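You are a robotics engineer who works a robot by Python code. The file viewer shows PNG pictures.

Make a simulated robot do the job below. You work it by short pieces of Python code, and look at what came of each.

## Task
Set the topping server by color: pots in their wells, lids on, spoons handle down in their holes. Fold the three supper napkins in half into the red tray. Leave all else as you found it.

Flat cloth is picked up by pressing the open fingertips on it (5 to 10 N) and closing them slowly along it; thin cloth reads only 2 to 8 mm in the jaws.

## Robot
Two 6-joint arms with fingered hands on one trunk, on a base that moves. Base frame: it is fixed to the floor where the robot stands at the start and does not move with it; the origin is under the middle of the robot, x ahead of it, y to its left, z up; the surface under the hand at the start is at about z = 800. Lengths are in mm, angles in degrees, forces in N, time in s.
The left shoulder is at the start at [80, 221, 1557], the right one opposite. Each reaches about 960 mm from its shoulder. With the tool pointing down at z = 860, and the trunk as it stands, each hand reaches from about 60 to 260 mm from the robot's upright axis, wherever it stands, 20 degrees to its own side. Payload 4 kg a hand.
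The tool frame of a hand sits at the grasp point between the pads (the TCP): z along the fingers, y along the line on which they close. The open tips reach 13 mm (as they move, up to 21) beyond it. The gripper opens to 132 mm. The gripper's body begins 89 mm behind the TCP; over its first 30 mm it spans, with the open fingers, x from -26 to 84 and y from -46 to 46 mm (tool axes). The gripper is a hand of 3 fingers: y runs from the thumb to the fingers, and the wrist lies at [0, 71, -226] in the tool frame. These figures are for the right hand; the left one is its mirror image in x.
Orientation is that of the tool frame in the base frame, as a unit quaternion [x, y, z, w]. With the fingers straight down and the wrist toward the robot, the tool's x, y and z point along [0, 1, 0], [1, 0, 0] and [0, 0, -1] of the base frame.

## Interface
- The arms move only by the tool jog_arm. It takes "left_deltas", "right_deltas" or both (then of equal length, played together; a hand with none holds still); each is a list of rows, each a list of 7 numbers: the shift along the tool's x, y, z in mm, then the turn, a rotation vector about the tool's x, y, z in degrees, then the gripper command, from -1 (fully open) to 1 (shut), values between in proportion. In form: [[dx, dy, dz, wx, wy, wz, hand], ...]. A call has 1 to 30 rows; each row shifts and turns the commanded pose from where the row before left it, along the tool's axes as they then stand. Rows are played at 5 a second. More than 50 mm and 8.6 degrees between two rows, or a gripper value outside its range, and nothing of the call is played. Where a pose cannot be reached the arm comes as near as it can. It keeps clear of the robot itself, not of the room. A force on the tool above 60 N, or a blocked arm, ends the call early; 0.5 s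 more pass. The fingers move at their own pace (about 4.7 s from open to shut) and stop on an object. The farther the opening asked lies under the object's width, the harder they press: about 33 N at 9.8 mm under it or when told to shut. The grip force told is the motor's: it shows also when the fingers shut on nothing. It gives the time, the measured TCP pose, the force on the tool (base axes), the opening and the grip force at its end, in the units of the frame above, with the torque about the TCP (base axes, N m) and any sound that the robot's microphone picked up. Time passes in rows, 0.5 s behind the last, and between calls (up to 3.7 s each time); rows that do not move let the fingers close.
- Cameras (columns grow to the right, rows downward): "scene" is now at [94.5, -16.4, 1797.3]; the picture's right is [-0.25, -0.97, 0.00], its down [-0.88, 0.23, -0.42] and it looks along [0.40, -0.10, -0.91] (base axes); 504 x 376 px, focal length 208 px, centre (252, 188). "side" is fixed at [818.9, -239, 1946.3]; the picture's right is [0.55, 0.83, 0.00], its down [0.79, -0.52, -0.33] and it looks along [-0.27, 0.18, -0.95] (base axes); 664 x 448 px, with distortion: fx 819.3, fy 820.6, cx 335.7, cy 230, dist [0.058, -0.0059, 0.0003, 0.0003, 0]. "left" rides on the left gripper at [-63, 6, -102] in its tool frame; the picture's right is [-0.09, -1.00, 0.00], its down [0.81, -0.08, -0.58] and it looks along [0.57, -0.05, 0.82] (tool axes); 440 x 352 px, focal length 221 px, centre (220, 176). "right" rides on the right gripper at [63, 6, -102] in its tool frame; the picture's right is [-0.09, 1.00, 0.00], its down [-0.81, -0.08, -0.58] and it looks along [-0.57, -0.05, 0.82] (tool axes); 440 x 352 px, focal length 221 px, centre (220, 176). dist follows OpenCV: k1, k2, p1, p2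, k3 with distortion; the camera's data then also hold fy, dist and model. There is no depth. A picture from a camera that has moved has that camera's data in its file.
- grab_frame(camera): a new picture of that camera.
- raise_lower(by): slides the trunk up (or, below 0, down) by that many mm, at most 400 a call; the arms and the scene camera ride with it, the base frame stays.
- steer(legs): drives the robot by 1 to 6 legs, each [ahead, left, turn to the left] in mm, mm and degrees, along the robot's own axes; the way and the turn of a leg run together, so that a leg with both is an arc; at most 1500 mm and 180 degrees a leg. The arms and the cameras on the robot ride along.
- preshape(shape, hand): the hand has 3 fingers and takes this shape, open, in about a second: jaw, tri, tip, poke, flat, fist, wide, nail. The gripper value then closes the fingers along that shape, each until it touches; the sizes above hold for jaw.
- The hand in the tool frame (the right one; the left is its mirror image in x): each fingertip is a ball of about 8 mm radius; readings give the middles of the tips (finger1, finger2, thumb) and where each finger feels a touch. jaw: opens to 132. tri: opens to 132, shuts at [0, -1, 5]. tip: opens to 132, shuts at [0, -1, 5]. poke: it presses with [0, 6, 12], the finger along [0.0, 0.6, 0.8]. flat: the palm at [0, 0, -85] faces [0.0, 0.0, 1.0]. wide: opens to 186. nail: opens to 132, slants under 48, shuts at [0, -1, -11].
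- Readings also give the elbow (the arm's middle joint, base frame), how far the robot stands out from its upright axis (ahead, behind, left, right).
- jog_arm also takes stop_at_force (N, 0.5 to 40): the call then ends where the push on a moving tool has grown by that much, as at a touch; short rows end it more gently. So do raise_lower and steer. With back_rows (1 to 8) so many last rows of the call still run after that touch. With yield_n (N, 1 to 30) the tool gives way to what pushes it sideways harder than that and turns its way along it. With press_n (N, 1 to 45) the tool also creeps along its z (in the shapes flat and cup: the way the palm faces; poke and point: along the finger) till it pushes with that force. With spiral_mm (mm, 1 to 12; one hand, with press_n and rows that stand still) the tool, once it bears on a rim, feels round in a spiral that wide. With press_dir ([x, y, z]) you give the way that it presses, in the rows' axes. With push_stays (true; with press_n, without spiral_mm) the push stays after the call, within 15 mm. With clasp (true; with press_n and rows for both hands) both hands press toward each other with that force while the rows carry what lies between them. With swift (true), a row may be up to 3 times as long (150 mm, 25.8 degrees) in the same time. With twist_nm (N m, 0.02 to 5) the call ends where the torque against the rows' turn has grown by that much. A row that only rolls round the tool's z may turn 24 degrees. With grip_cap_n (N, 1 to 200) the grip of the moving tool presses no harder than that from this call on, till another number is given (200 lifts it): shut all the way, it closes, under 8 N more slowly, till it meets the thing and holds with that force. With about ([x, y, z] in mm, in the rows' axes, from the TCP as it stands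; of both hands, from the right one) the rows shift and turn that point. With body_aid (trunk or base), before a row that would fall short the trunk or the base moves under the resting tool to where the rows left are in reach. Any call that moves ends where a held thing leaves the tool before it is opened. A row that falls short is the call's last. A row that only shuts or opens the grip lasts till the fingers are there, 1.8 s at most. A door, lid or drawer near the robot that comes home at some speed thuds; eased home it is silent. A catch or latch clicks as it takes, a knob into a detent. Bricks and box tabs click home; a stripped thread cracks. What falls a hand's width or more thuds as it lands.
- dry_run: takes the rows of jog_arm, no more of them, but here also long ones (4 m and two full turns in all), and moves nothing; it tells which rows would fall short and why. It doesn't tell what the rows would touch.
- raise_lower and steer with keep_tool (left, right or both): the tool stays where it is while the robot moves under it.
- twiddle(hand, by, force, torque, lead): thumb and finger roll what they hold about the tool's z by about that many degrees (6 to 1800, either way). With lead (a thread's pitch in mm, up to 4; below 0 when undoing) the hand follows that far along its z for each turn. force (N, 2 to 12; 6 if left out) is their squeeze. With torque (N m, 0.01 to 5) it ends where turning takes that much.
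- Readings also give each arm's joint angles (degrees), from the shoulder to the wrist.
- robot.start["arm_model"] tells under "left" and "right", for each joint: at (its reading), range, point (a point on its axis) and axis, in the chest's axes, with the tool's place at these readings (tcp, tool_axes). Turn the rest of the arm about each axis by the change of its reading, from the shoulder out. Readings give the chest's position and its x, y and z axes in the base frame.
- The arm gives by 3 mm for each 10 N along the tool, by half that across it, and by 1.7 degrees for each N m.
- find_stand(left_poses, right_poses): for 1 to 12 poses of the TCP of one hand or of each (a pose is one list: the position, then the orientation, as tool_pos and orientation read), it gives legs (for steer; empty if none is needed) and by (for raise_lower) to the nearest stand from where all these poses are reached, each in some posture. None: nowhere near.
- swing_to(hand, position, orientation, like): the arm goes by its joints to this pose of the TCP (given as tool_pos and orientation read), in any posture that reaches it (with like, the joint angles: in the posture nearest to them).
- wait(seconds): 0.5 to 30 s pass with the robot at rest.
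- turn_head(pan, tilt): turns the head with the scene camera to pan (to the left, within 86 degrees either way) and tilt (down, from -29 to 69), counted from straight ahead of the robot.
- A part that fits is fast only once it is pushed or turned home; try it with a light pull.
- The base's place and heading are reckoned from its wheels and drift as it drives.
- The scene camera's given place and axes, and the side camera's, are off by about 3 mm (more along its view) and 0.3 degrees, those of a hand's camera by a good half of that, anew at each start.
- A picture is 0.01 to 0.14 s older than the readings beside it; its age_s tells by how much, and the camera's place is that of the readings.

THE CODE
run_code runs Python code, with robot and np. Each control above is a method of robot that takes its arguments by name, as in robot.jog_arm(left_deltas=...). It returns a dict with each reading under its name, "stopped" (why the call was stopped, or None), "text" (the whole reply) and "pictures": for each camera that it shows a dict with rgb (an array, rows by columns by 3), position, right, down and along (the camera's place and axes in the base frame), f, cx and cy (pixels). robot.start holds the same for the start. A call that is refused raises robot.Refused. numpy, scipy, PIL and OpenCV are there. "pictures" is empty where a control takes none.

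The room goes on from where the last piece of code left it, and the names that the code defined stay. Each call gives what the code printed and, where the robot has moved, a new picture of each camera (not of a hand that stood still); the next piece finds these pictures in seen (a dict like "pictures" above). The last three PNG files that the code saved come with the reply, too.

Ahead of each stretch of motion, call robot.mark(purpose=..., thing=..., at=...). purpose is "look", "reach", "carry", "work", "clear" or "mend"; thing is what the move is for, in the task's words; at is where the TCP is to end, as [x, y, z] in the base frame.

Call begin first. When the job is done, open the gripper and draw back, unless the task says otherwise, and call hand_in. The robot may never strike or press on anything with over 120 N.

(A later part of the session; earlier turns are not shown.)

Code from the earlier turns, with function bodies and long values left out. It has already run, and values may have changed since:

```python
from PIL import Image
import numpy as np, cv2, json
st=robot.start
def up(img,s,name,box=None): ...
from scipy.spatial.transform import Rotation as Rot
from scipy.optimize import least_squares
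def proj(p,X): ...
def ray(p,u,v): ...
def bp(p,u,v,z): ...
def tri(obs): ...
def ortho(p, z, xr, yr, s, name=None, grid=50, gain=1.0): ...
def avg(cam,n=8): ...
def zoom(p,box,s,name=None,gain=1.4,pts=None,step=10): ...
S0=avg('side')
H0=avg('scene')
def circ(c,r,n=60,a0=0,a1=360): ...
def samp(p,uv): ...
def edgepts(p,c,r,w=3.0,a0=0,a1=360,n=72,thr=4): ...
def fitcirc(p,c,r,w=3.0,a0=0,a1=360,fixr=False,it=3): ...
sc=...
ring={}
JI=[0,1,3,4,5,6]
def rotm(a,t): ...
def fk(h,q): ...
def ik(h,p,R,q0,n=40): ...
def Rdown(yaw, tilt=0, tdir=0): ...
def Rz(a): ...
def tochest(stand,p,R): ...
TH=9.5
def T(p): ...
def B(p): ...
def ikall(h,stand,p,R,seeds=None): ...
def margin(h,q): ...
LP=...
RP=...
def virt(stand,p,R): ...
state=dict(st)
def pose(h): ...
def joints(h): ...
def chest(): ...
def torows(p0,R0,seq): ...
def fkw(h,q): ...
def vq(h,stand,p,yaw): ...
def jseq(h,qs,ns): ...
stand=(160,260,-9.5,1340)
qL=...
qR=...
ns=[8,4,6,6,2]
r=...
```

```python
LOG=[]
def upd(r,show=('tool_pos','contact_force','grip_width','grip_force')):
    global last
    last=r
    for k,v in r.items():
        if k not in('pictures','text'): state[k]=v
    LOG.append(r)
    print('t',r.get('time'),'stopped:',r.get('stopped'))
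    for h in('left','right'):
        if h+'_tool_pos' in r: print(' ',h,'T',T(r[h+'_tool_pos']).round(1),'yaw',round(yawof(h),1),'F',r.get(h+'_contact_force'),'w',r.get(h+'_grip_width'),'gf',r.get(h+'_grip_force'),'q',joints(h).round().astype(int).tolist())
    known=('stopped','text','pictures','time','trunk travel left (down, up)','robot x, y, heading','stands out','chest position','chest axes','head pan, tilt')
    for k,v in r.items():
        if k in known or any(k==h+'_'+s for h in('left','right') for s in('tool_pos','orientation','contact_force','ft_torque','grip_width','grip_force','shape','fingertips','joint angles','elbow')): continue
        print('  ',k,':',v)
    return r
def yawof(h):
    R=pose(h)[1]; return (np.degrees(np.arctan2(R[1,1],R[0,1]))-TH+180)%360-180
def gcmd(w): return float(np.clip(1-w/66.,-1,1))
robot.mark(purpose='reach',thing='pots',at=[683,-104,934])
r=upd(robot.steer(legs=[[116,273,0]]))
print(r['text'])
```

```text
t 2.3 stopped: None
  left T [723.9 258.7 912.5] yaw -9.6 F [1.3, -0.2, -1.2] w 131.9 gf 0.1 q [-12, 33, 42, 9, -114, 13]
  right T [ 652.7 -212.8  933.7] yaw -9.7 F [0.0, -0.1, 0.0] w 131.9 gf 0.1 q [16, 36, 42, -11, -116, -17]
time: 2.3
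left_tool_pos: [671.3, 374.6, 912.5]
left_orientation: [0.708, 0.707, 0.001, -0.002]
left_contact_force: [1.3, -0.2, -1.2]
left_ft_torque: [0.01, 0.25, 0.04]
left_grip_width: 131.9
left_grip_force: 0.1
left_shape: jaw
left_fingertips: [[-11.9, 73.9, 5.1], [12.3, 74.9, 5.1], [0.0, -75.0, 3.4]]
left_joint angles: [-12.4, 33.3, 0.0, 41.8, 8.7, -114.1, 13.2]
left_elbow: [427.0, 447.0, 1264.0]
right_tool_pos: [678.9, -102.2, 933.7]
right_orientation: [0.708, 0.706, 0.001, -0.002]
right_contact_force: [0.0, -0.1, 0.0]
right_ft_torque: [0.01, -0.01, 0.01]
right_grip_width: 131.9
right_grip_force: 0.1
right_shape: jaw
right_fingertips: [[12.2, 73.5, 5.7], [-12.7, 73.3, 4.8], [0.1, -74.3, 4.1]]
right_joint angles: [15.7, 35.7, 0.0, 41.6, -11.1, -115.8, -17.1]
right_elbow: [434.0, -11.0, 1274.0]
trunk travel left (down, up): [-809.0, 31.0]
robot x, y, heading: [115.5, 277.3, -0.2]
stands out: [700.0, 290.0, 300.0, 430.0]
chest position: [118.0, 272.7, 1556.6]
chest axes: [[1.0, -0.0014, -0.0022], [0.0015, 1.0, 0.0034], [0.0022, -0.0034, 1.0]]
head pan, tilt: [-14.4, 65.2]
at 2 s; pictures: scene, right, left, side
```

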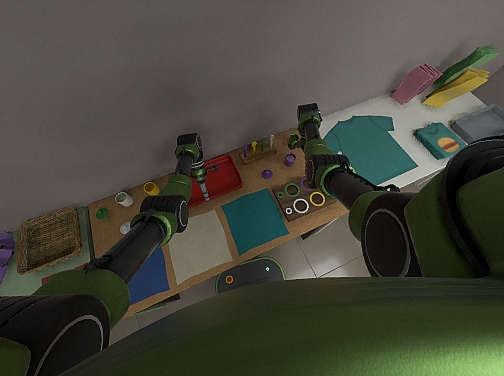

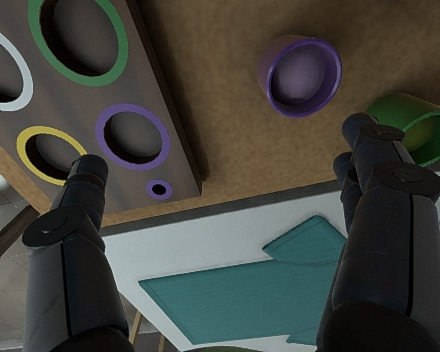

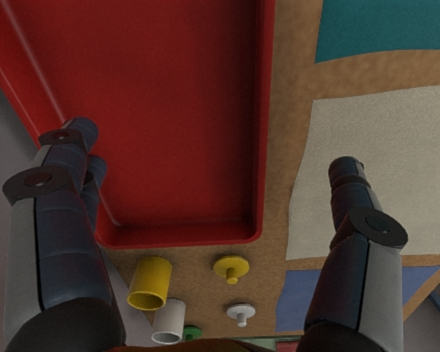

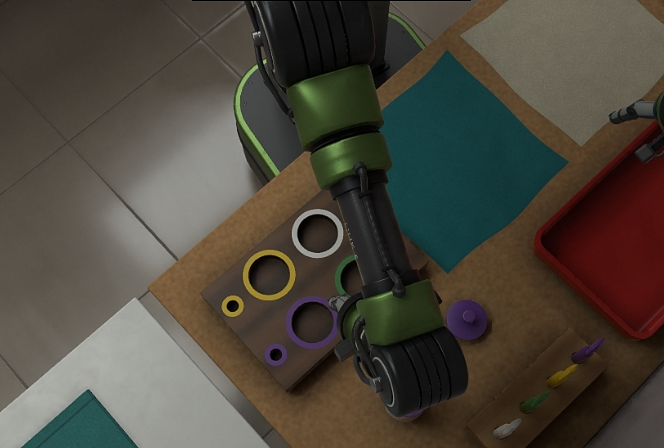

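```python
S1=avg('side',4);H1=avg('scene',4);L1=avg('left',4);R1=avg('right',4)
for p in(H1,L1,R1): print({k:v for k,v in p.items() if k!='rgb'})
zoom(R1,(0,0,440,240),3.5,'a.png',2.0,step=20)
zoom(L1,(80,210,310,352),6,'b.png',1.6)
ortho(H1,800,(150,1000),(-450,1100),1.0,'c.png',gain=1.4)
```

```text
{'position': array([ 207. ,  256.7, 1797.3]), 'right': array([-0.2504, -0.9681, -0.0028]), 'down': array([-0.88  ,  0.2288, -0.4162]), 'along': array([ 0.4036, -0.1018, -0.9093]), 'f': 208.3, 'cx': 252.0, 'cy': 188.0, 'age_s': 0.033}
{'position': array([ 676.2,  312. , 1014.7]), 'right': array([-0.9958, -0.0916,  0.0011]), 'down': array([-0.0742,  0.813 ,  0.5776]), 'along': array([-0.0539,  0.575 , -0.8163]), 'f': 220.8, 'cx': 220.0, 'cy': 176.0, 'age_s': 0.039}
{'position': array([ 685.4,  -39.4, 1037. ]), 'right': array([ 0.9956, -0.0936, -0.0028]), 'down': array([-0.0752, -0.8169,  0.5719]), 'along': array([-0.0558, -0.5692, -0.8204]), 'f': 220.8, 'cx': 220.0, 'cy': 176.0, 'age_s': 0.031}
at 2 s; pictures: a.png, b.png, c.png
```

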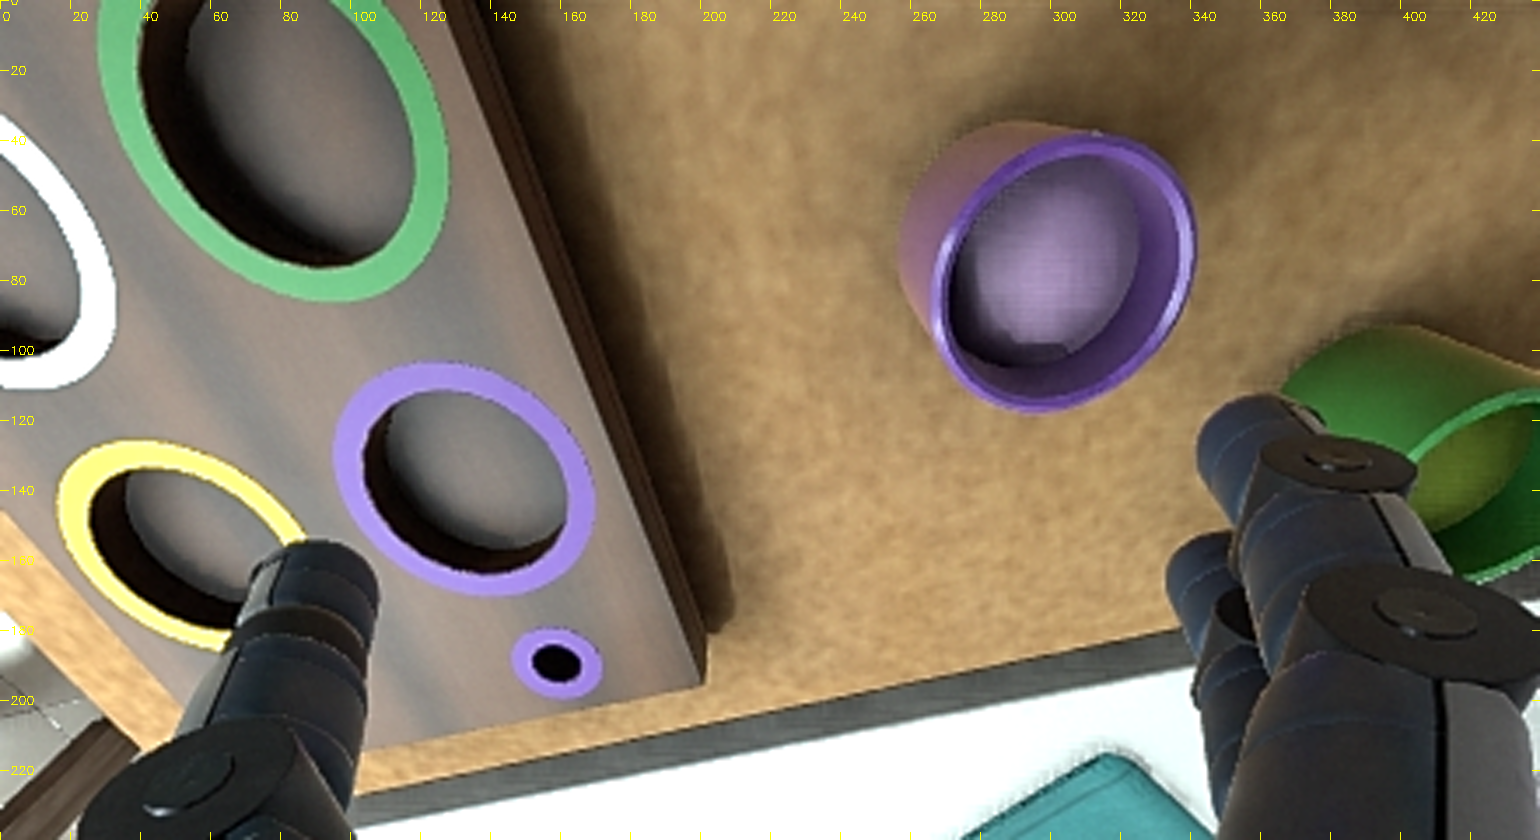

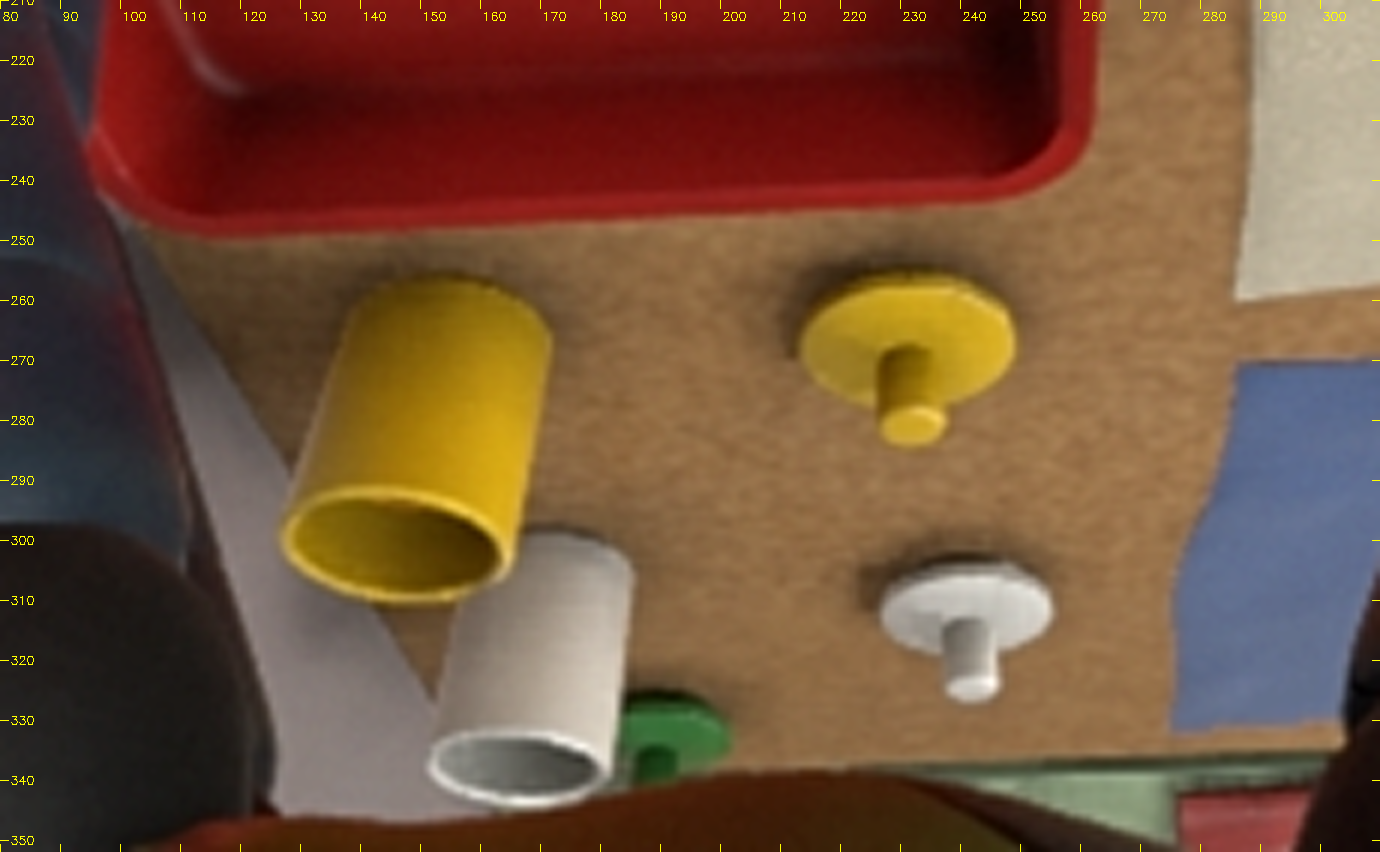

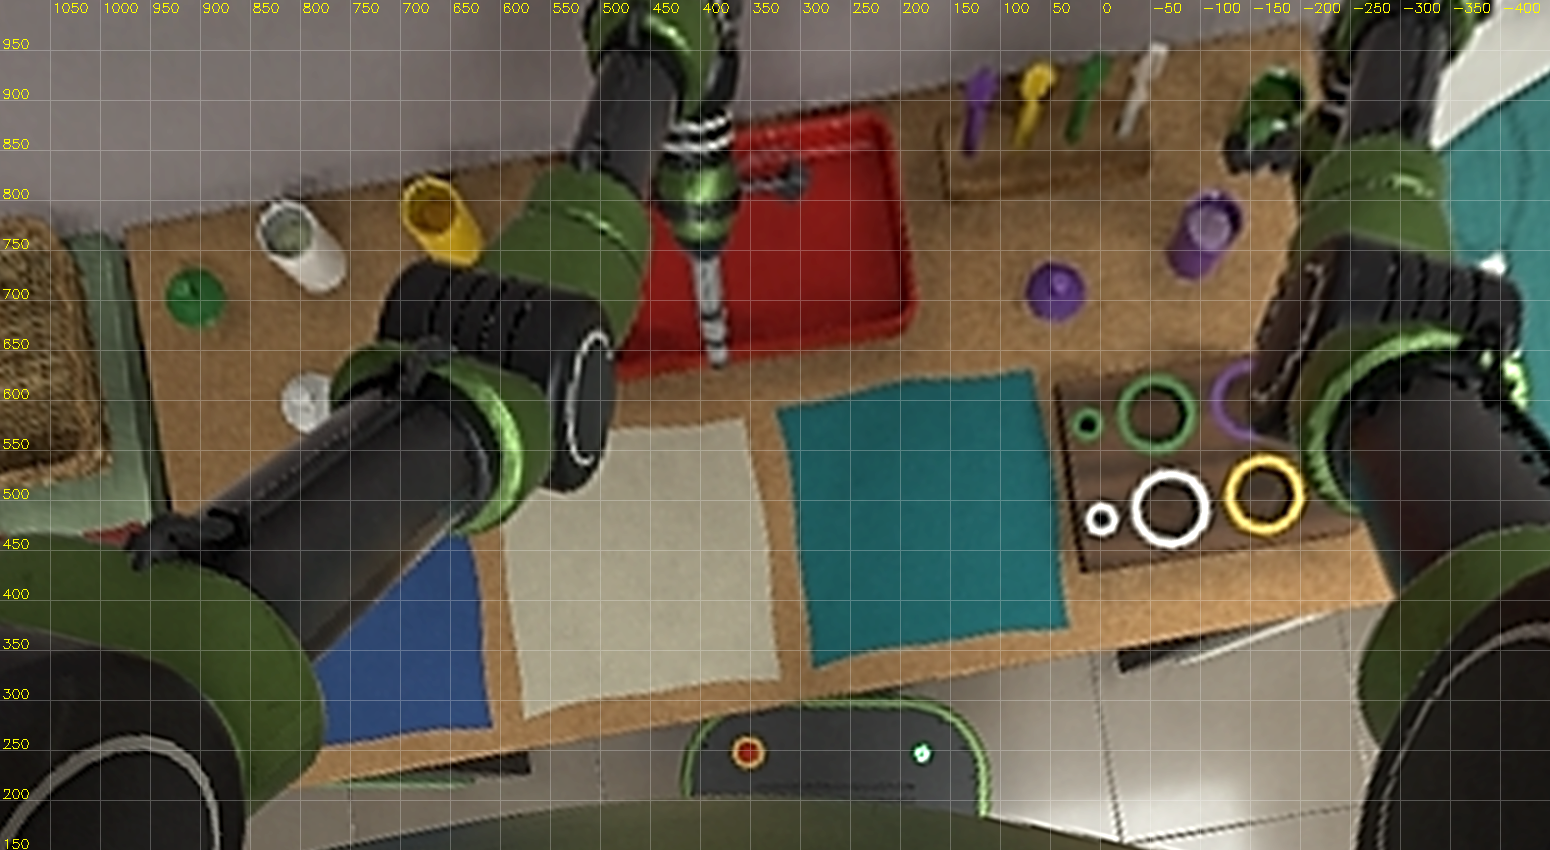

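```python
def Z(box,s,x,y): return box[0]+x/s, box[1]+y/s
for z in(828,832,836):
    out=[]
    for k,(u,v) in {'pw':(463,478),'gw':(275,110),'yw':(195,548),'ph':(557,663)}.items():
        c=bp(R1,u/3.5,v/3.5,z); a=fitcirc(R1,c,37 if k[1]=='w' else 15,w=4,it=4); out.append((k,a[0].round(1),round(a[1],2),round(a[2],2)))
    print(out, np.linalg.norm(out[0][1]-out[1][1]),np.linalg.norm(out[0][1]-out[2][1]))
for z in(860,865,870):
    a=fitcirc(R1,bp(R1,1063/3.5,272/3.5,z),27,w=2.5); b=fitcirc(S0,bp(S0,370+227/6,285+662/6,z),27.5,w=2)
    print('P rim',z,a,b)
for z in (797,800,803):
    print('P base',fitcirc(R1,[a[0][0],a[0][1],z],27,w=4,a0=100,a1=200,fixr=True))
bx=(80,210)
for nm,uv,zs,r0 in[('Yrim',(398,545),(860,870,880),27),('Wrim',(520,768),(860,870,880),27),('Ylid',(908,342),(806,810),28),('Wlid',(967,608),(806,810),28)]:
    for z in zs: print(nm,z,fitcirc(L1,bp(L1,*Z(bx,6,*uv),z),r0,w=3))
print('Ybase',bp(L1,*Z(bx,6,450,338),800),'Wbase',bp(L1,*Z(bx,6,550,575),800))
print('Yrim',tri([(L1,*Z(bx,6,398,545)),(H0,25+805/12,155+287/12)]))
print('Wrim',tri([(L1,*Z(bx,6,520,768)),(H0,25+458/12,155+405/12)]))
print('Yknob',tri([(L1,*Z(bx,6,914,424)),(H0,25+880/12,155+568/12)]))
```

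```text
[('pw', array([ 585.9, -130.9,  828. ]), np.float64(37.68), np.float64(0.11)), ('gw', array([571.9, -38.6, 828. ]), np.float64(37.7), np.float64(0.07)), ('yw', array([ 493.4, -144.8,  828. ]), np.float64(37.73), np.float64(0.21)), ('ph', array([ 596.1, -198.1,  828. ]), np.float64(15.39), np.float64(0.13))] 93.355717553881 93.53854820340115
[('pw', array([ 587.8, -129.2,  832. ]), np.float64(36.96), np.float64(0.1)), ('gw', array([574.1, -38.6, 832. ]), np.float64(36.98), np.float64(0.08)), ('yw', array([ 497.1, -142.8,  832. ]), np.float64(37.01), np.float64(0.21)), ('ph', array([ 597.8, -195.1,  832. ]), np.float64(15.09), np.float64(0.13))] 91.62996234856804 91.71395749830005
[('pw', array([ 589.7, -127.4,  836. ]), np.float64(36.24), np.float64(0.1)), ('gw', array([576.3, -38.7, 836. ]), np.float64(36.26), np.float64(0.07)), ('yw', array([ 500.7, -140.7,  836. ]), np.float64(36.24), np.float64(0.23)), ('ph', array([ 599.5, -192.1,  836. ]), np.float64(14.8), np.float64(0.12))] 89.7064657647374 89.98827701428675
P rim 860 (array([743.19998295, -80.4081371 , 860.        ]), np.float64(26.04498977520446), np.float64(0.602680048266933), 71) (array([748.6287618 , -77.96852907, 860.        ]), np.float64(26.23495395995858), np.float64(0.5121972304776925), 71)
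P rim 865 (array([741.99813486, -79.45298789, 865.        ]), np.float64(25.562323588993532), np.float64(0.7648839722627532), 72) (array([748.95322356, -78.70908708, 865.        ]), np.float64(26.114685040738802), np.float64(0.5097650826730558), 71)
P rim 870 (array([740.75381054, -79.13027051, 870.        ]), np.float64(24.980850710320794), np.float64(0.6759229784323466), 71) (array([749.27730542, -79.45103039, 870.        ]), np.float64(25.994556910943466), np.float64(0.5071476631898371), 71)
P base (array([744.21166594, -82.05179221, 797.        ]), 27, np.float64(0.24695176211817405), 72)
P base (array([743.7351649 , -81.80796459, 800.        ]), 27, np.float64(0.248319021689289), 72)
P base (array([743.30026344, -81.49098912, 803.        ]), 27, np.float64(0.21168320212982117), 72)
Yrim 860 (array([751.13116473, 646.57494398, 860.        ]), np.float64(25.44525804723792), np.float64(0.6785894834636199), 72)
Yrim 870 (array([747.79759334, 627.02914419, 870.        ]), np.float64(25.128615126236493), np.float64(1.0144353052417117), 70)
Yrim 880 (array([742.0359692 , 605.21843518, 880.        ]), np.float64(24.00685152313606), np.float64(1.1393984219587416), 70)
Wrim 860 (array([728.96114733, 785.72112369, 860.        ]), np.float64(26.604533266892787), np.float64(0.5494591343811663), 72)
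Wrim 870 (array([725.07312253, 751.59425911, 870.        ]), np.float64(26.69864755214531), np.float64(0.7264474699232562), 70)
Wrim 880 (array([721.84265379, 721.4940125 , 880.        ]), np.float64(24.777916967479406), np.float64(0.818230163009277), 70)
Ylid 806 (array([626.73817311, 642.30221831, 806.        ]), np.float64(29.416860863656), np.float64(0.2886776784628555), 72)
Ylid 810 (array([627.70229229, 636.05915562, 810.        ]), np.float64(28.86590748012927), np.float64(0.3329044832002541), 72)
Wlid 806 (array([587.62947833, 796.1687276 , 806.        ]), np.float64(30.351731215489707), np.float64(0.7988567654846648), 72)
Wlid 810 (array([589.38597284, 787.06441054, 810.        ]), np.float64(29.996576932409788), np.float64(0.7321685090967591), 71)
Ybase [753.48346164 657.76627745 800.        ] Wbase [730.42645165 795.10715048 800.        ]
Yrim (array([751.45001246, 640.54824887, 865.68933057]), [array([-2.1,  1.6]), array([0.3, 0.6])])
Wrim (array([730.17400338, 774.98242747, 864.75144254]), [array([-1.8,  1.6]), array([0.4, 0.7])])
Yknob (array([630.02827131, 622.20920164, 839.64750066]), [array([-0.5,  0.7]), array([0.2, 0.2])])
at 2 s; pictures: none, as the robot has not moved
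```

```python
from scipy.spatial.transform import Slerp
def RT(yaw,tilt=0,tdir=0): return Rdown(yaw+TH,tilt,tdir+TH)
def ikw(h,p,R,q0=None):
    c,M=chest(); return ik(h,M.T@(p-c),M.T@R,joints(h) if q0 is None else q0,60)
def ease(n,a=.22):
    t=(np.arange(n)+.5)/n; v=np.minimum(1,np.minimum(t/a,(1-t)/a)); v=np.maximum(v,.12); return np.cumsum(v)/v.sum()
def resample(dense,n,vmax=45,wmax=8.2,a=.22):
    P=np.array([d[0] for d in dense]);Rs=Rot.from_matrix([d[1] for d in dense]);W=np.array([d[2] for d in dense])
    ds=np.maximum(np.linalg.norm(np.diff(P,axis=0),axis=1)/vmax,np.degrees((Rs[:-1].inv()*Rs[1:]).magnitude())/wmax)+1e-6
    s=np.r_[0,np.cumsum(ds)]
    if n is None: return int(np.ceil(s[-1]/(1-a*.95)))
    t=np.clip(ease(n,a)*s[-1],0,s[-1]);sl=Slerp(s,Rs)(t).as_matrix()
    return [(np.array([np.interp(x,s,P[:,k]) for k in range(3)]),sl[i],gcmd(np.interp(x,s,W))) for i,x in enumerate(t)]
WID={'left':132,'right':132}
def jdense(h,p1,R1_,w1,seed,mids=()):
    p0,R0_=pose(h);q0=ikw(h,p0,R0_)[0];q1,e=ikw(h,p1,R1_,seed);assert e<1,(q1,e)
    out=[]
    for t in np.linspace(0,1,80):
        q=q0+(q1-q0)*t
        for dq in mids: q=q+np.array(dq)*np.sin(np.pi*t)
        p,R=fkw(h,q);out.append((p,R,WID[h]+(w1-WID[h])*t))
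    out[0]=(p0,R0_,WID[h]);out[-1]=(p1,R1_,w1);return out
def tdense(h,wps,rad=60):
    # wps: (pos base, R, width); corners rounded
    p0,R0_=pose(h);W=[(p0,R0_,WID[h])]+[(np.array(p,float),R,w) for p,R,w in wps]
    n=len(W);L=[max(np.linalg.norm(W[i+1][0]-W[i][0]),1e-3) for i in range(n-1)]
    def at(i,t):
        R=Slerp([0,1],Rot.from_matrix([W[i][1],W[i+1][1]]))(t).as_matrix()
        return W[i][0]+(W[i+1][0]-W[i][0])*t,R,W[i][2]+(W[i+1][2]-W[i][2])*t
    def mix(a,b,t): return a[0]+(b[0]-a[0])*t,Slerp([0,1],Rot.from_matrix([a[1],b[1]]))(t).as_matrix(),a[2]+(b[2]-a[2])*t
    out=[]
    for i in range(n-1):
        ta=0 if i==0 else min(.5,rad/L[i]);tb=1 if i==n-2 else 1-min(.5,rad/L[i])
        out+=[at(i,t) for t in np.linspace(ta,tb,14)]
        if i<n-2:
            a=at(i,tb);c=at(i+1,min(.5,rad/L[i+1]));b=W[i+1]
            out+=[mix(mix(a,b,t),mix(b,c,t),t) for t in np.linspace(0,1,12)[1:-1]]
    return out
def plan(vmax=45,n=None,a=.22,**D):
    n=n or max(max(resample(d,None,vmax,a=a) for d in D.values()),2)
    return {h:resample(d,n,vmax,a=a) for h,d in D.items()}
def check(PL,verbose=True,every=3):
    for h,seq in PL.items():
        q=joints(h);sg=1 if h=='right' else -1;mn=99;c,M=chest()
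        for i,(p,R,g) in enumerate(seq):
            q,e=ikw(h,p,R,q);mn=min(mn,margin(h,q))
            if e>1 or (verbose and (i%every==0 or i==len(seq)-1)):
                w=66*(1-g)/2+16;K=[p+R@np.array(k) for k in([0,w,13],[0,-w,13],[sg*84,0,-100],[0,-max(w,50),-60],[0,max(w,50),-60])];pts=fk(h,q)[2]
                print(h[0],i,T(p).round(),'tilt',round(np.degrees(np.arccos(-R[2,2]))),'q',q.round().astype(int).tolist(),'e',round(e,1),'zmin',round(min(k[2] for k in K)),'umax',round(max([T(k)[0] for k in K]+[T(c+M@pts[4])[0]+65])),'elb',T(c+M@pts[2]).round())
        rows=np.array(torows(*pose(h),seq));print(h,'rows',len(rows),'max',np.linalg.norm(rows[:,:3],axis=1).max().round(1),np.linalg.norm(rows[:,3:6],axis=1).max().round(1),'margin',round(mn,1))
    if len(seq)<=30: print(robot.dry_run(**{h+'_deltas':torows(*pose(h),s) for h,s in PL.items()})['text'].split('\nleft fingertips')[0].split('\nright fingertips')[0])
def go(PL,hold=0,**kw):
    A={}
    for h,s in PL.items():
        rows=torows(*pose(h),s);rows+=[[0,0,0,0,0,0,rows[-1][6]]]*hold;A[h+'_deltas']=rows;WID[h]=66*(1-rows[-1][6])
    return upd(robot.jog_arm(**A,**kw))
state.update({k:v for k,v in r.items() if k not in('pictures','text')})
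PL=plan(left=jdense('left',np.array([752,645,965.]),RT(-140),86,[10,24,82,-25,-75,-141],[(0,3,0,0,0,0)]),right=jdense('right',np.array([743,-81,965.]),RT(125),86,[10,22,85,-23,-74,-145],[(0,3,0,0,0,0)]),a=.15)
check(PL)
```

```text
l 0 [728. 258. 913.] tilt 1 q [-12, 35, 39, 8, -112, 12] e 0.0 zmin 899 umax 860 elb [ 500.  366. 1271.]
l 3 [779. 257. 923.] tilt 14 q [-9, 34, 43, 4, -106, -7] e 0.0 zmin 893 umax 875 elb [ 502.  378. 1269.]
l 6 [830. 270. 943.] tilt 26 q [-5, 33, 48, -3, -97, -32] e 0.0 zmin 900 umax 889 elb [ 503.  395. 1266.]
l 9 [858. 301. 960.] tilt 31 q [-1, 32, 53, -9, -88, -58] e 0.0 zmin 913 umax 895 elb [ 499.  413. 1259.]
l 12 [865. 352. 965.] tilt 28 q [3, 29, 58, -15, -79, -83] e 0.0 zmin 925 umax 891 elb [ 489.  430. 1250.]
l 15 [860. 421. 963.] tilt 17 q [6, 26, 62, -21, -70, -107] e 0.0 zmin 936 umax 890 elb [ 473.  446. 1239.]
l 18 [850. 495. 963.] tilt 4 q [10, 23, 67, -26, -62, -129] e 0.0 zmin 948 umax 894 elb [ 456.  458. 1228.]
l 20 [848. 512. 965.] tilt 0 q [11, 23, 68, -28, -60, -134] e 0.0 zmin 952 umax 893 elb [ 452.  460. 1226.]
left rows 21 max 26.8 8.2 margin 2.7
r 0 [ 656. -212.  934.] tilt 1 q [16, 37, 39, -11, -114, -18] e 0.0 zmin 920 umax 788 elb [ 431.  -88. 1280.]
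r 3 [ 694. -206.  940.] tilt 10 q [15, 36, 43, -13, -107, -33] e 0.0 zmin 914 umax 792 elb [ 428.  -83. 1276.]
r 6 [ 730. -196.  954.] tilt 19 q [14, 34, 49, -15, -98, -54] e 0.0 zmin 917 umax 795 elb [ 422.  -75. 1268.]
r 9 [ 747. -186.  964.] tilt 22 q [13, 32, 54, -18, -89, -74] e 0.0 zmin 925 umax 791 elb [ 413.  -67. 1259.]
r 12 [ 746. -181.  967.] tilt 20 q [12, 29, 60, -21, -80, -94] e 0.0 zmin 933 umax 782 elb [ 399.  -57. 1246.]
r 15 [ 735. -186.  965.] tilt 13 q [11, 25, 65, -23, -71, -115] e 0.0 zmin 940 umax 766 elb [ 380.  -46. 1233.]
r 18 [ 722. -199.  964.] tilt 3 q [10, 21, 71, -25, -62, -133] e 0.0 zmin 949 umax 753 elb [ 360.  -35. 1220.]
r 20 [ 719. -203.  965.] tilt 0 q [9, 20, 72, -26, -60, -138] e 0.0 zmin 952 umax 753 elb [ 355.  -33. 1217.]
right rows 21 max 16.6 8.0 margin 1.1
every row is in reach
at 2 s; pictures: scene, side
```

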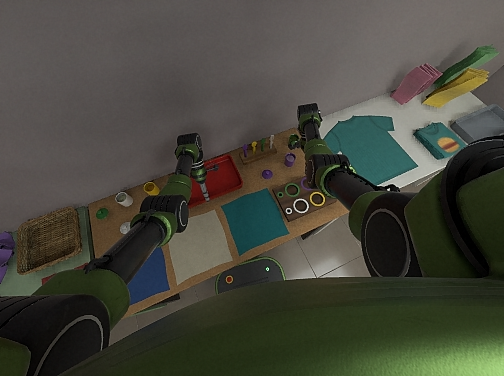

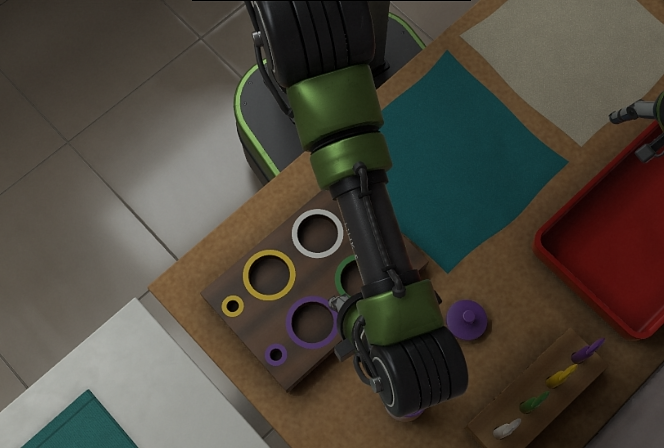

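```python
robot.mark(purpose='reach',thing='purple pot and yellow pot',at=[743,-81,965])
r=go(PL)
if not r['stopped']:
    R2=avg('right',3);L2=avg('left',3);S2=avg('side',3)
    r=upd(robot.raise_lower(by=-205,keep_tool='both'))
    print(state['chest position'],state['chest axes'])
```

```text
t 7.9 stopped: None
  left T [847.4 515.7 964.4] yaw -139.7 F [0.7, -0.1, -0.9] w 87.6 gf 0.2 q [11, 22, 70, -27, -61, -134]
  right T [ 718.8 -198.6  966.9] yaw 125.3 F [0.2, 0.0, -0.4] w 86.8 gf 0.0 q [10, 19, 74, -25, -61, -138]
   left joints allow a turn about the tool's z of : [20.0, -90.0]
   right joints allow a turn about the tool's z of : [110.0, -20.0]
t 11.3 stopped: None
  left T [847.2 515.6 965.1] yaw -139.7 F [0.1, -0.6, -0.2] w 87.6 gf 0.1 q [11, 28, 95, -24, -90, -148]
  right T [ 719.4 -198.8  967.5] yaw 125.3 F [0.0, -0.3, -0.2] w 86.8 gf 0.1 q [10, 26, 98, -22, -90, -151]
[119.1, 278.4, 1354.3] [[1.0, -0.0013, -0.0033], [0.0013, 1.0, 0.0], [0.0033, 0.0, 1.0]]
at 11 s; pictures: scene, right, left, side
```

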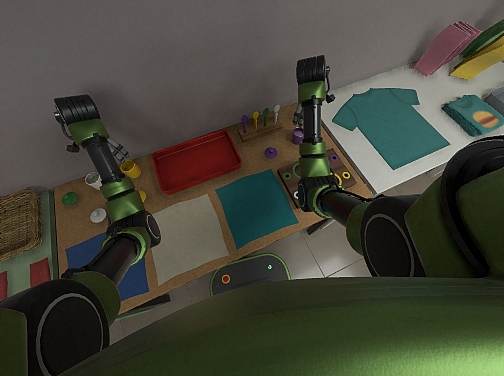

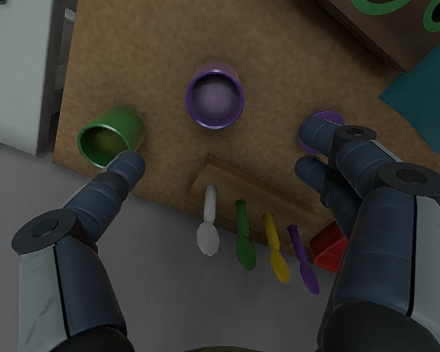

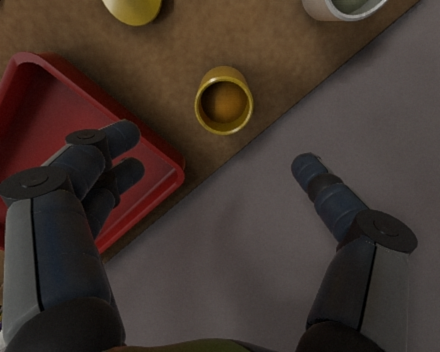

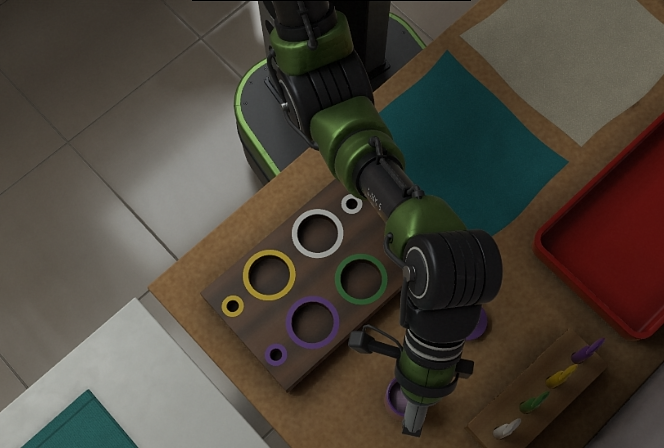

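```python
S3=avg('side',4);H3=avg('scene',4);L3=avg('left',4);R3=avg('right',4)
def cyl(c,r,z0,z1): return [circ([c[0],c[1],z0],r),circ([c[0],c[1],z1],r)]
def around(p,X,half,s,name=None,pts=None,gain=1.8):
    u,v=proj(p,X);H,W=p['rgb'].shape[:2]
    x0=int(np.clip(u-half,0,W-2*half));y0=int(np.clip(v-half,0,H-2*half))
    return zoom(p,(x0,y0,x0+2*half,y0+2*half),s,name,gain,pts)
def sheet(ims,name):
    H=max(i.shape[0] for i in ims); Image.fromarray(np.hstack([np.pad(i,((0,H-i.shape[0]),(0,4),(0,0))) for i in ims])).save(name)
a=fitcirc(R3,bp(R3,215.5,100,864),27,w=1.8,it=5);b=fitcirc(R1,[742,-80,864],27,w=1.5,it=5);c=fitcirc(L3,bp(L3,224,106,864),27,w=1.8,it=5)
print(a,b,c,sep='\n')
sheet([around(R3,a[0],50,7,pts=cyl(a[0],a[1],800,864)),around(L3,c[0],50,7,pts=cyl(c[0],c[1],800,864))],'a.png')
zoom(R3,(170,140,350,310),7,'b.png',2.0)
```

```text
(array([743.77131998, -82.41124736, 864.        ]), np.float64(27.0647821106255), np.float64(0.31711955240220036), 70)
(array([742.5764352 , -80.25868026, 864.        ]), np.float64(26.53401991436569), np.float64(0.419337049944291), 72)
(array([753.02808813, 649.46225106, 864.        ]), np.float64(26.920359803597027), np.float64(0.26459079120767015), 72)
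at 11 s; pictures: a.png, b.png
```

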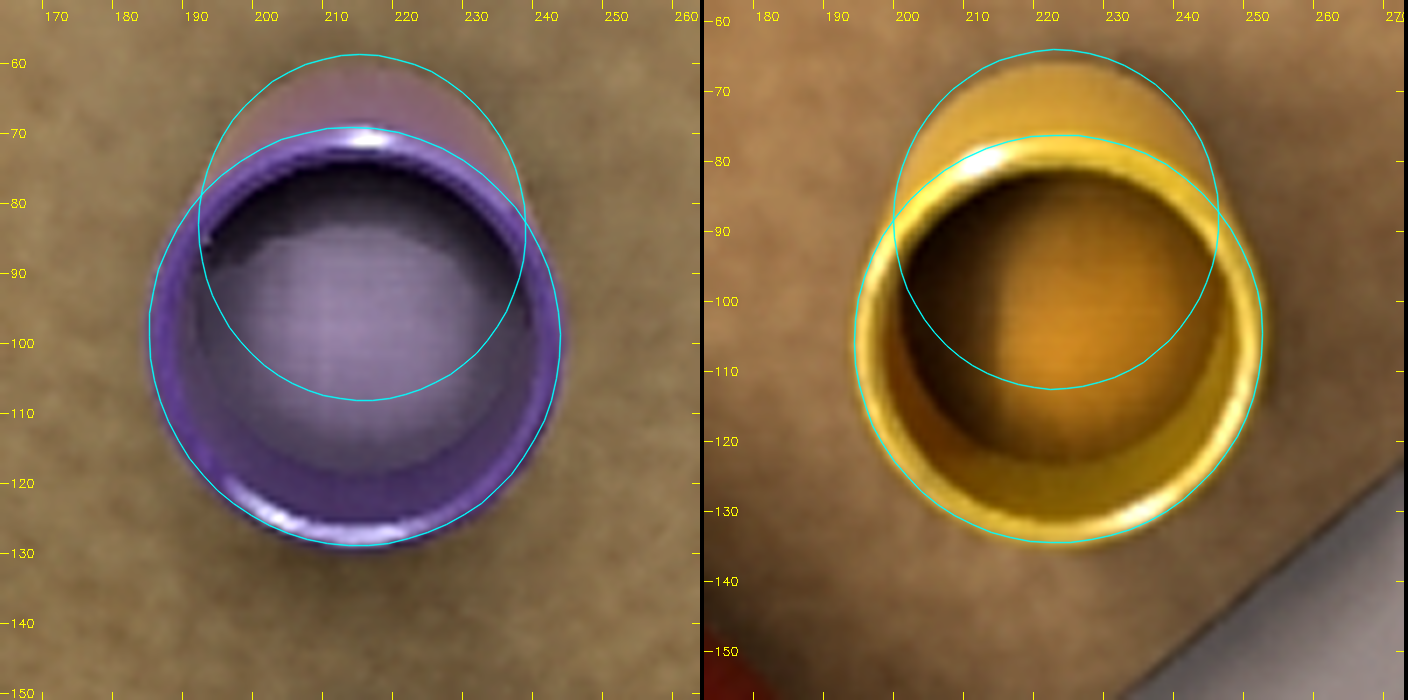

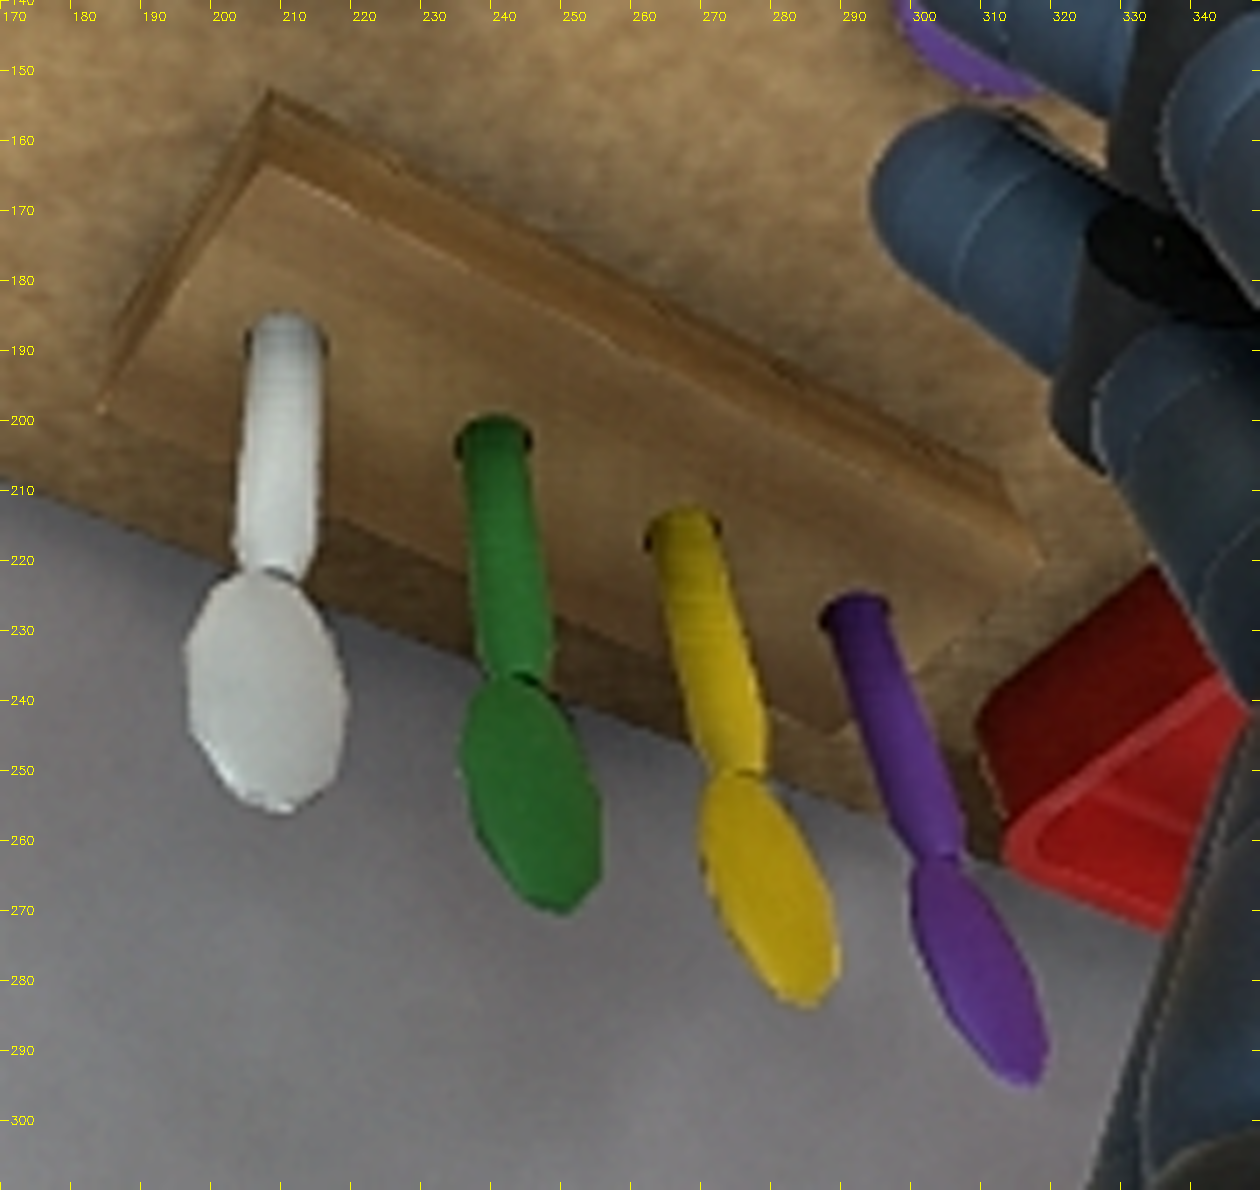

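```python
print(state['left_fingertips'],state['right_fingertips'])
def grip(PL,w=0,n=2):
    for h,s in PL.items(): s+=[(s[-1][0],s[-1][1],gcmd(w))]*n
    return PL
def tips(h):
    p,R=pose(h); return np.array([p+R@np.array(t) for t in state[h+'_fingertips']])
robot.mark(purpose='reach',thing='purple pot and yellow pot',at=[743.5,-82,857])
PL=plan(vmax=22,left=tdense('left',[([753,649.5,905],RT(-140),78),([753,649.5,857],RT(-140),76)]),right=tdense('right',[([743.5,-82,905],RT(125),78),([743.5,-82,857],RT(125),76)]))
check(PL,False)
r=go(grip(PL,0,3),grip_cap_n=14)
print(state['left_fingertips'],state['right_fingertips']);print(tips('left'),tips('right'))
```

```text
[[-11.9, 52.1, 4.8], [12.4, 52.2, 4.7], [0.6, -51.6, 4.5]] [[12.7, 51.2, 5.2], [-12.6, 51.1, 5.3], [-0.3, -51.6, 5.5]]
left rows 7 max 19.3 0.2 margin 24.7
right rows 7 max 19.8 0.1 margin 21.2
every row is in reach
t 15.2 stopped: None
  left T [850.1 516.1 855.4] yaw -140.2 F [0.7, 0.3, -0.6] w 48.0 gf 13.8 q [11, 23, 84, -25, -74, -142]
  right T [ 719.8 -203.7  856.7] yaw 124.9 F [0.0, -0.7, 0.4] w 48.2 gf 13.8 q [10, 20, 87, -23, -74, -145]
   left_mean force : [0.89, 0.44, -0.75]
   left_touch : [[-9.2, 27.5, 5.4], [9.2, 25.6, 4.3], [-0.2, -27.1, 3.9]]
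   right_mean force : [0.07, -0.74, 0.21]
   right_touch : [[9.2, 26.9, 5.3], [-10.7, 26.4, 5.4], [1.1, -26.7, 3.9]]
   left joints allow a turn about the tool's z of : [20.0, -80.0]
   right joints allow a turn about the tool's z of : [80.0, -20.0]
[[-12.1, 31.7, 5.6], [11.9, 30.8, 5.1], [-0.1, -33.2, 4.6]] [[11.8, 32.0, 4.3], [-11.7, 31.1, 4.7], [0.1, -32.3, 4.0]]
[[723.44180633 633.16657932 849.84473155]
 [742.22222091 618.19495429 850.29912343]
 [774.86958057 674.53473983 850.77711132]] [[ 712.68038728  -67.50698048  852.34968356]
 [ 730.09738804  -51.70524161  851.93359097]
 [ 766.03523828 -105.25034563  852.75988158]]
at 15 s; pictures: scene, right, left, side
```

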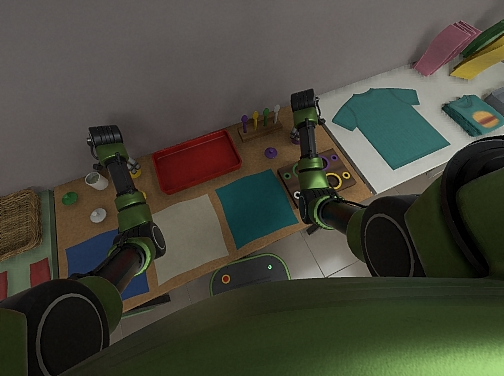

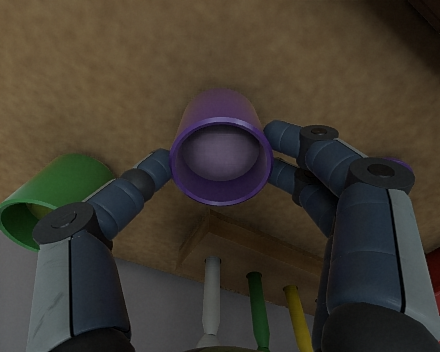

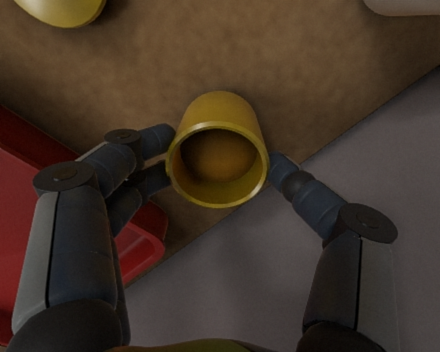

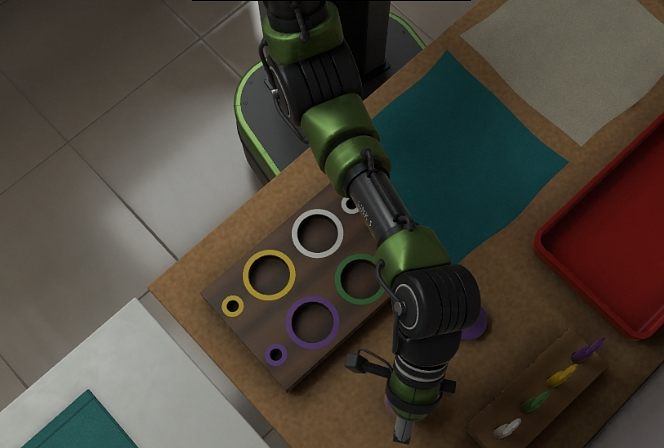

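```python
R4=avg('right',3);L4=avg('left',3)
def held_centre(h):
    t=np.array(state[h+'_fingertips'])[:,:2]
    A=2*(t[1:]-t[0]);b=(t[1:]**2).sum(1)-(t[0]**2).sum();c=np.linalg.solve(A,b);return c,np.linalg.norm(t[0]-c)
for h,P in(('left',L4),('right',R4)):
    c,rr=held_centre(h);p,R=pose(h);X=p+R@np.r_[c,0];print(h,c,rr,X)
    for z in(862,864,866):
        f=fitcirc(P,[X[0],X[1],z],27,w=1.5,it=4);print('  ',z,(R.T@(f[0]-p)).round(2),round(f[1],2),round(f[2],2))
WID['left']=WID['right']=0
robot.mark(purpose='carry',thing='purple pot',at=[588,-131,862])
p,R=pose('right')
PL=plan(vmax=28,right=tdense('right',[([p[0],p[1],915],RT(125),0),([600,-127,915],RT(125),0),([588,-131,898],RT(125),0)],rad=35))
check(PL,False);r=go(PL)
```

```text
left [-1.26648565  0.14371606] 33.364113795919614 [752.24624322 650.01709883 855.40247361]
   862 [-0.48  1.69 -6.6 ] 26.71 0.15
   864 [-1.81  1.79 -8.6 ] 26.16 0.15
   866 [ -2.1    1.33 -10.6 ] 24.75 0.18
right [1.23115853 0.70863834] 33.028014239423534 [742.12463272 -82.45536505 856.6996185 ]
   862 [ 1.02  1.2  -5.3 ] 25.94 0.34
   864 [ 0.97  0.37 -7.3 ] 26.52 0.2
   866 [ 2.25  0.48 -9.3 ] 25.97 0.19
right rows 10 max 27.5 0.1 margin 12.3
every row is in reach
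t 17.8 stopped: None
  left T [850.2 515.9 855.4] yaw -140.4 F [0.5, -0.1, -0.8] w 48.0 gf 14.5 q [11, 23, 84, -25, -74, -142]
  right T [ 558.2 -226.5  897.7] yaw 124.8 F [-0.5, 0.0, -1.2] w 48.2 gf 14.3 q [22, 2, 118, -15, -83, -160]
   left_touch : [[-9.8, 27.6, 4.4], [9.0, 26.6, 4.9], [-0.1, -26.8, 4.1]]
   right_touch : [[8.5, 26.9, 5.6], [-9.8, 26.6, 5.5], [1.5, -27.2, 3.6]]
   right joints allow a turn about the tool's z of : [60.0, -10.0]
at 18 s; pictures: scene, right, side
```

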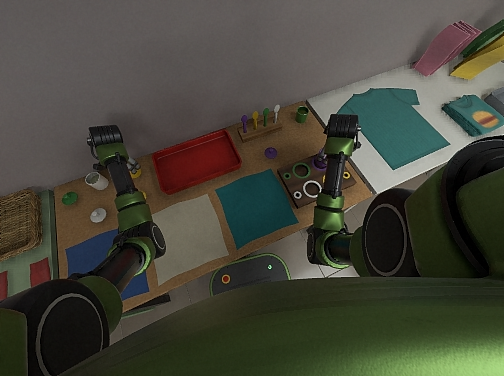

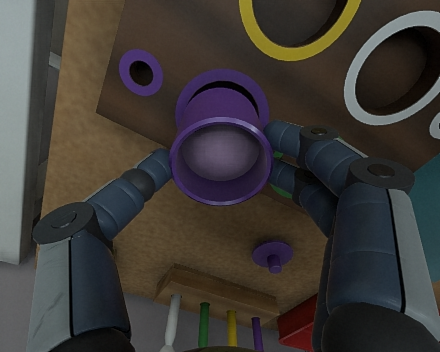

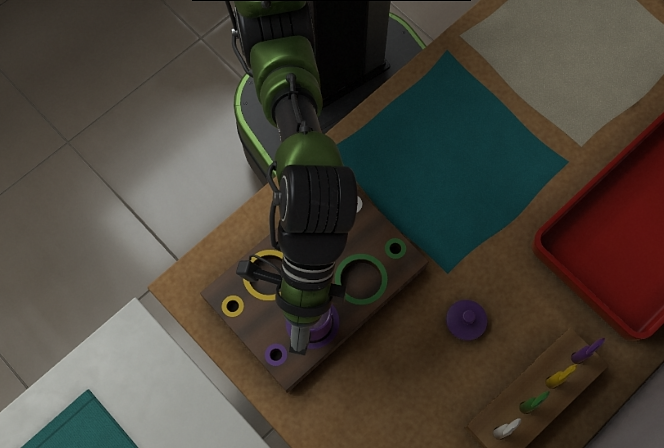

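```python
R5=avg('right',3)
# rigid server model from the side camera (shape only)
SM={}
for k in sc:
    f=fitcirc(S0,bp(S0,*ring[k][0],832),37 if k[1]=='w' else 15.2); SM[k]=f[0][:2]
C0=np.mean([SM[k] for k in SM],0)
def srv(k,x): return np.r_[C0+x[:2]+Rz(x[2])[:2,:2]@((SM[k]-C0)*SCALE),x[3]]
SCALE=1.0
def fitserver(P,x0,keys,w=3,fixz=False,it=3):
    x=np.array(x0,float)
    for i in range(it):
        E=[]
        for k in keys:
            r0=37.1 if k[1]=='w' else 15.2
            e=edgepts(P,srv(k,x),r0,w if i==0 else 2,n=90 if k[1]=='w' else 40,thr=8)
            if len(e): E.append((k,r0,np.array([ray(P,u,v) for u,v in e])))
        def res(y):
            y=np.r_[y[:3],x0[3] if fixz else y[3]];o=[]
            for k,r0,D in E:
                Q=P['position']+D*((y[3]-P['position'][2])/D[:,2:3]);o.append(np.linalg.norm(Q[:,:2]-srv(k,y)[:2],axis=1)-r0)
            return np.concatenate(o)
        s=least_squares(res,x,loss='cauchy',f_scale=.25);x=s.x
    print('server',x.round(2),'n',len(s.fun),'inl',(np.abs(s.fun)<.5).sum(),{k:srv(k,x)[:2].round(1).tolist() for k in SM})
    return x
def srvpts(x): return [circ(srv(k,x),r) for k in SM for r in((37.1,29.2) if k[1]=='w' else (15.2,8.2))]
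XS=fitserver(R5,[-5,-3,0,832],['pw','ph','yw','ww'])
p,R=pose('right');c,_=held_centre('right');X=p+R@np.r_[c,0];print('pot',X)
zoom(R5,(100,0,440,220),4.5,'a.png',1.8,pts=srvpts(XS)+cyl(X,26.8,X[2]-56.7,X[2]+7.3),step=20)
```

```text
server [ -4.42  -1.07  -0.17 830.75] n 232 inl 204 {'gh': [564.6, 28.2], 'wh': [473.8, 14.4], 'ph': [598.4, -195.0], 'yh': [507.7, -208.7], 'gw': [574.6, -38.0], 'ww': [483.9, -51.7], 'pw': [588.3, -128.8], 'yw': [497.6, -142.5]}
pot [ 586.52397693 -131.65281722  897.69961574]
at 18 s; pictures: a.png
```

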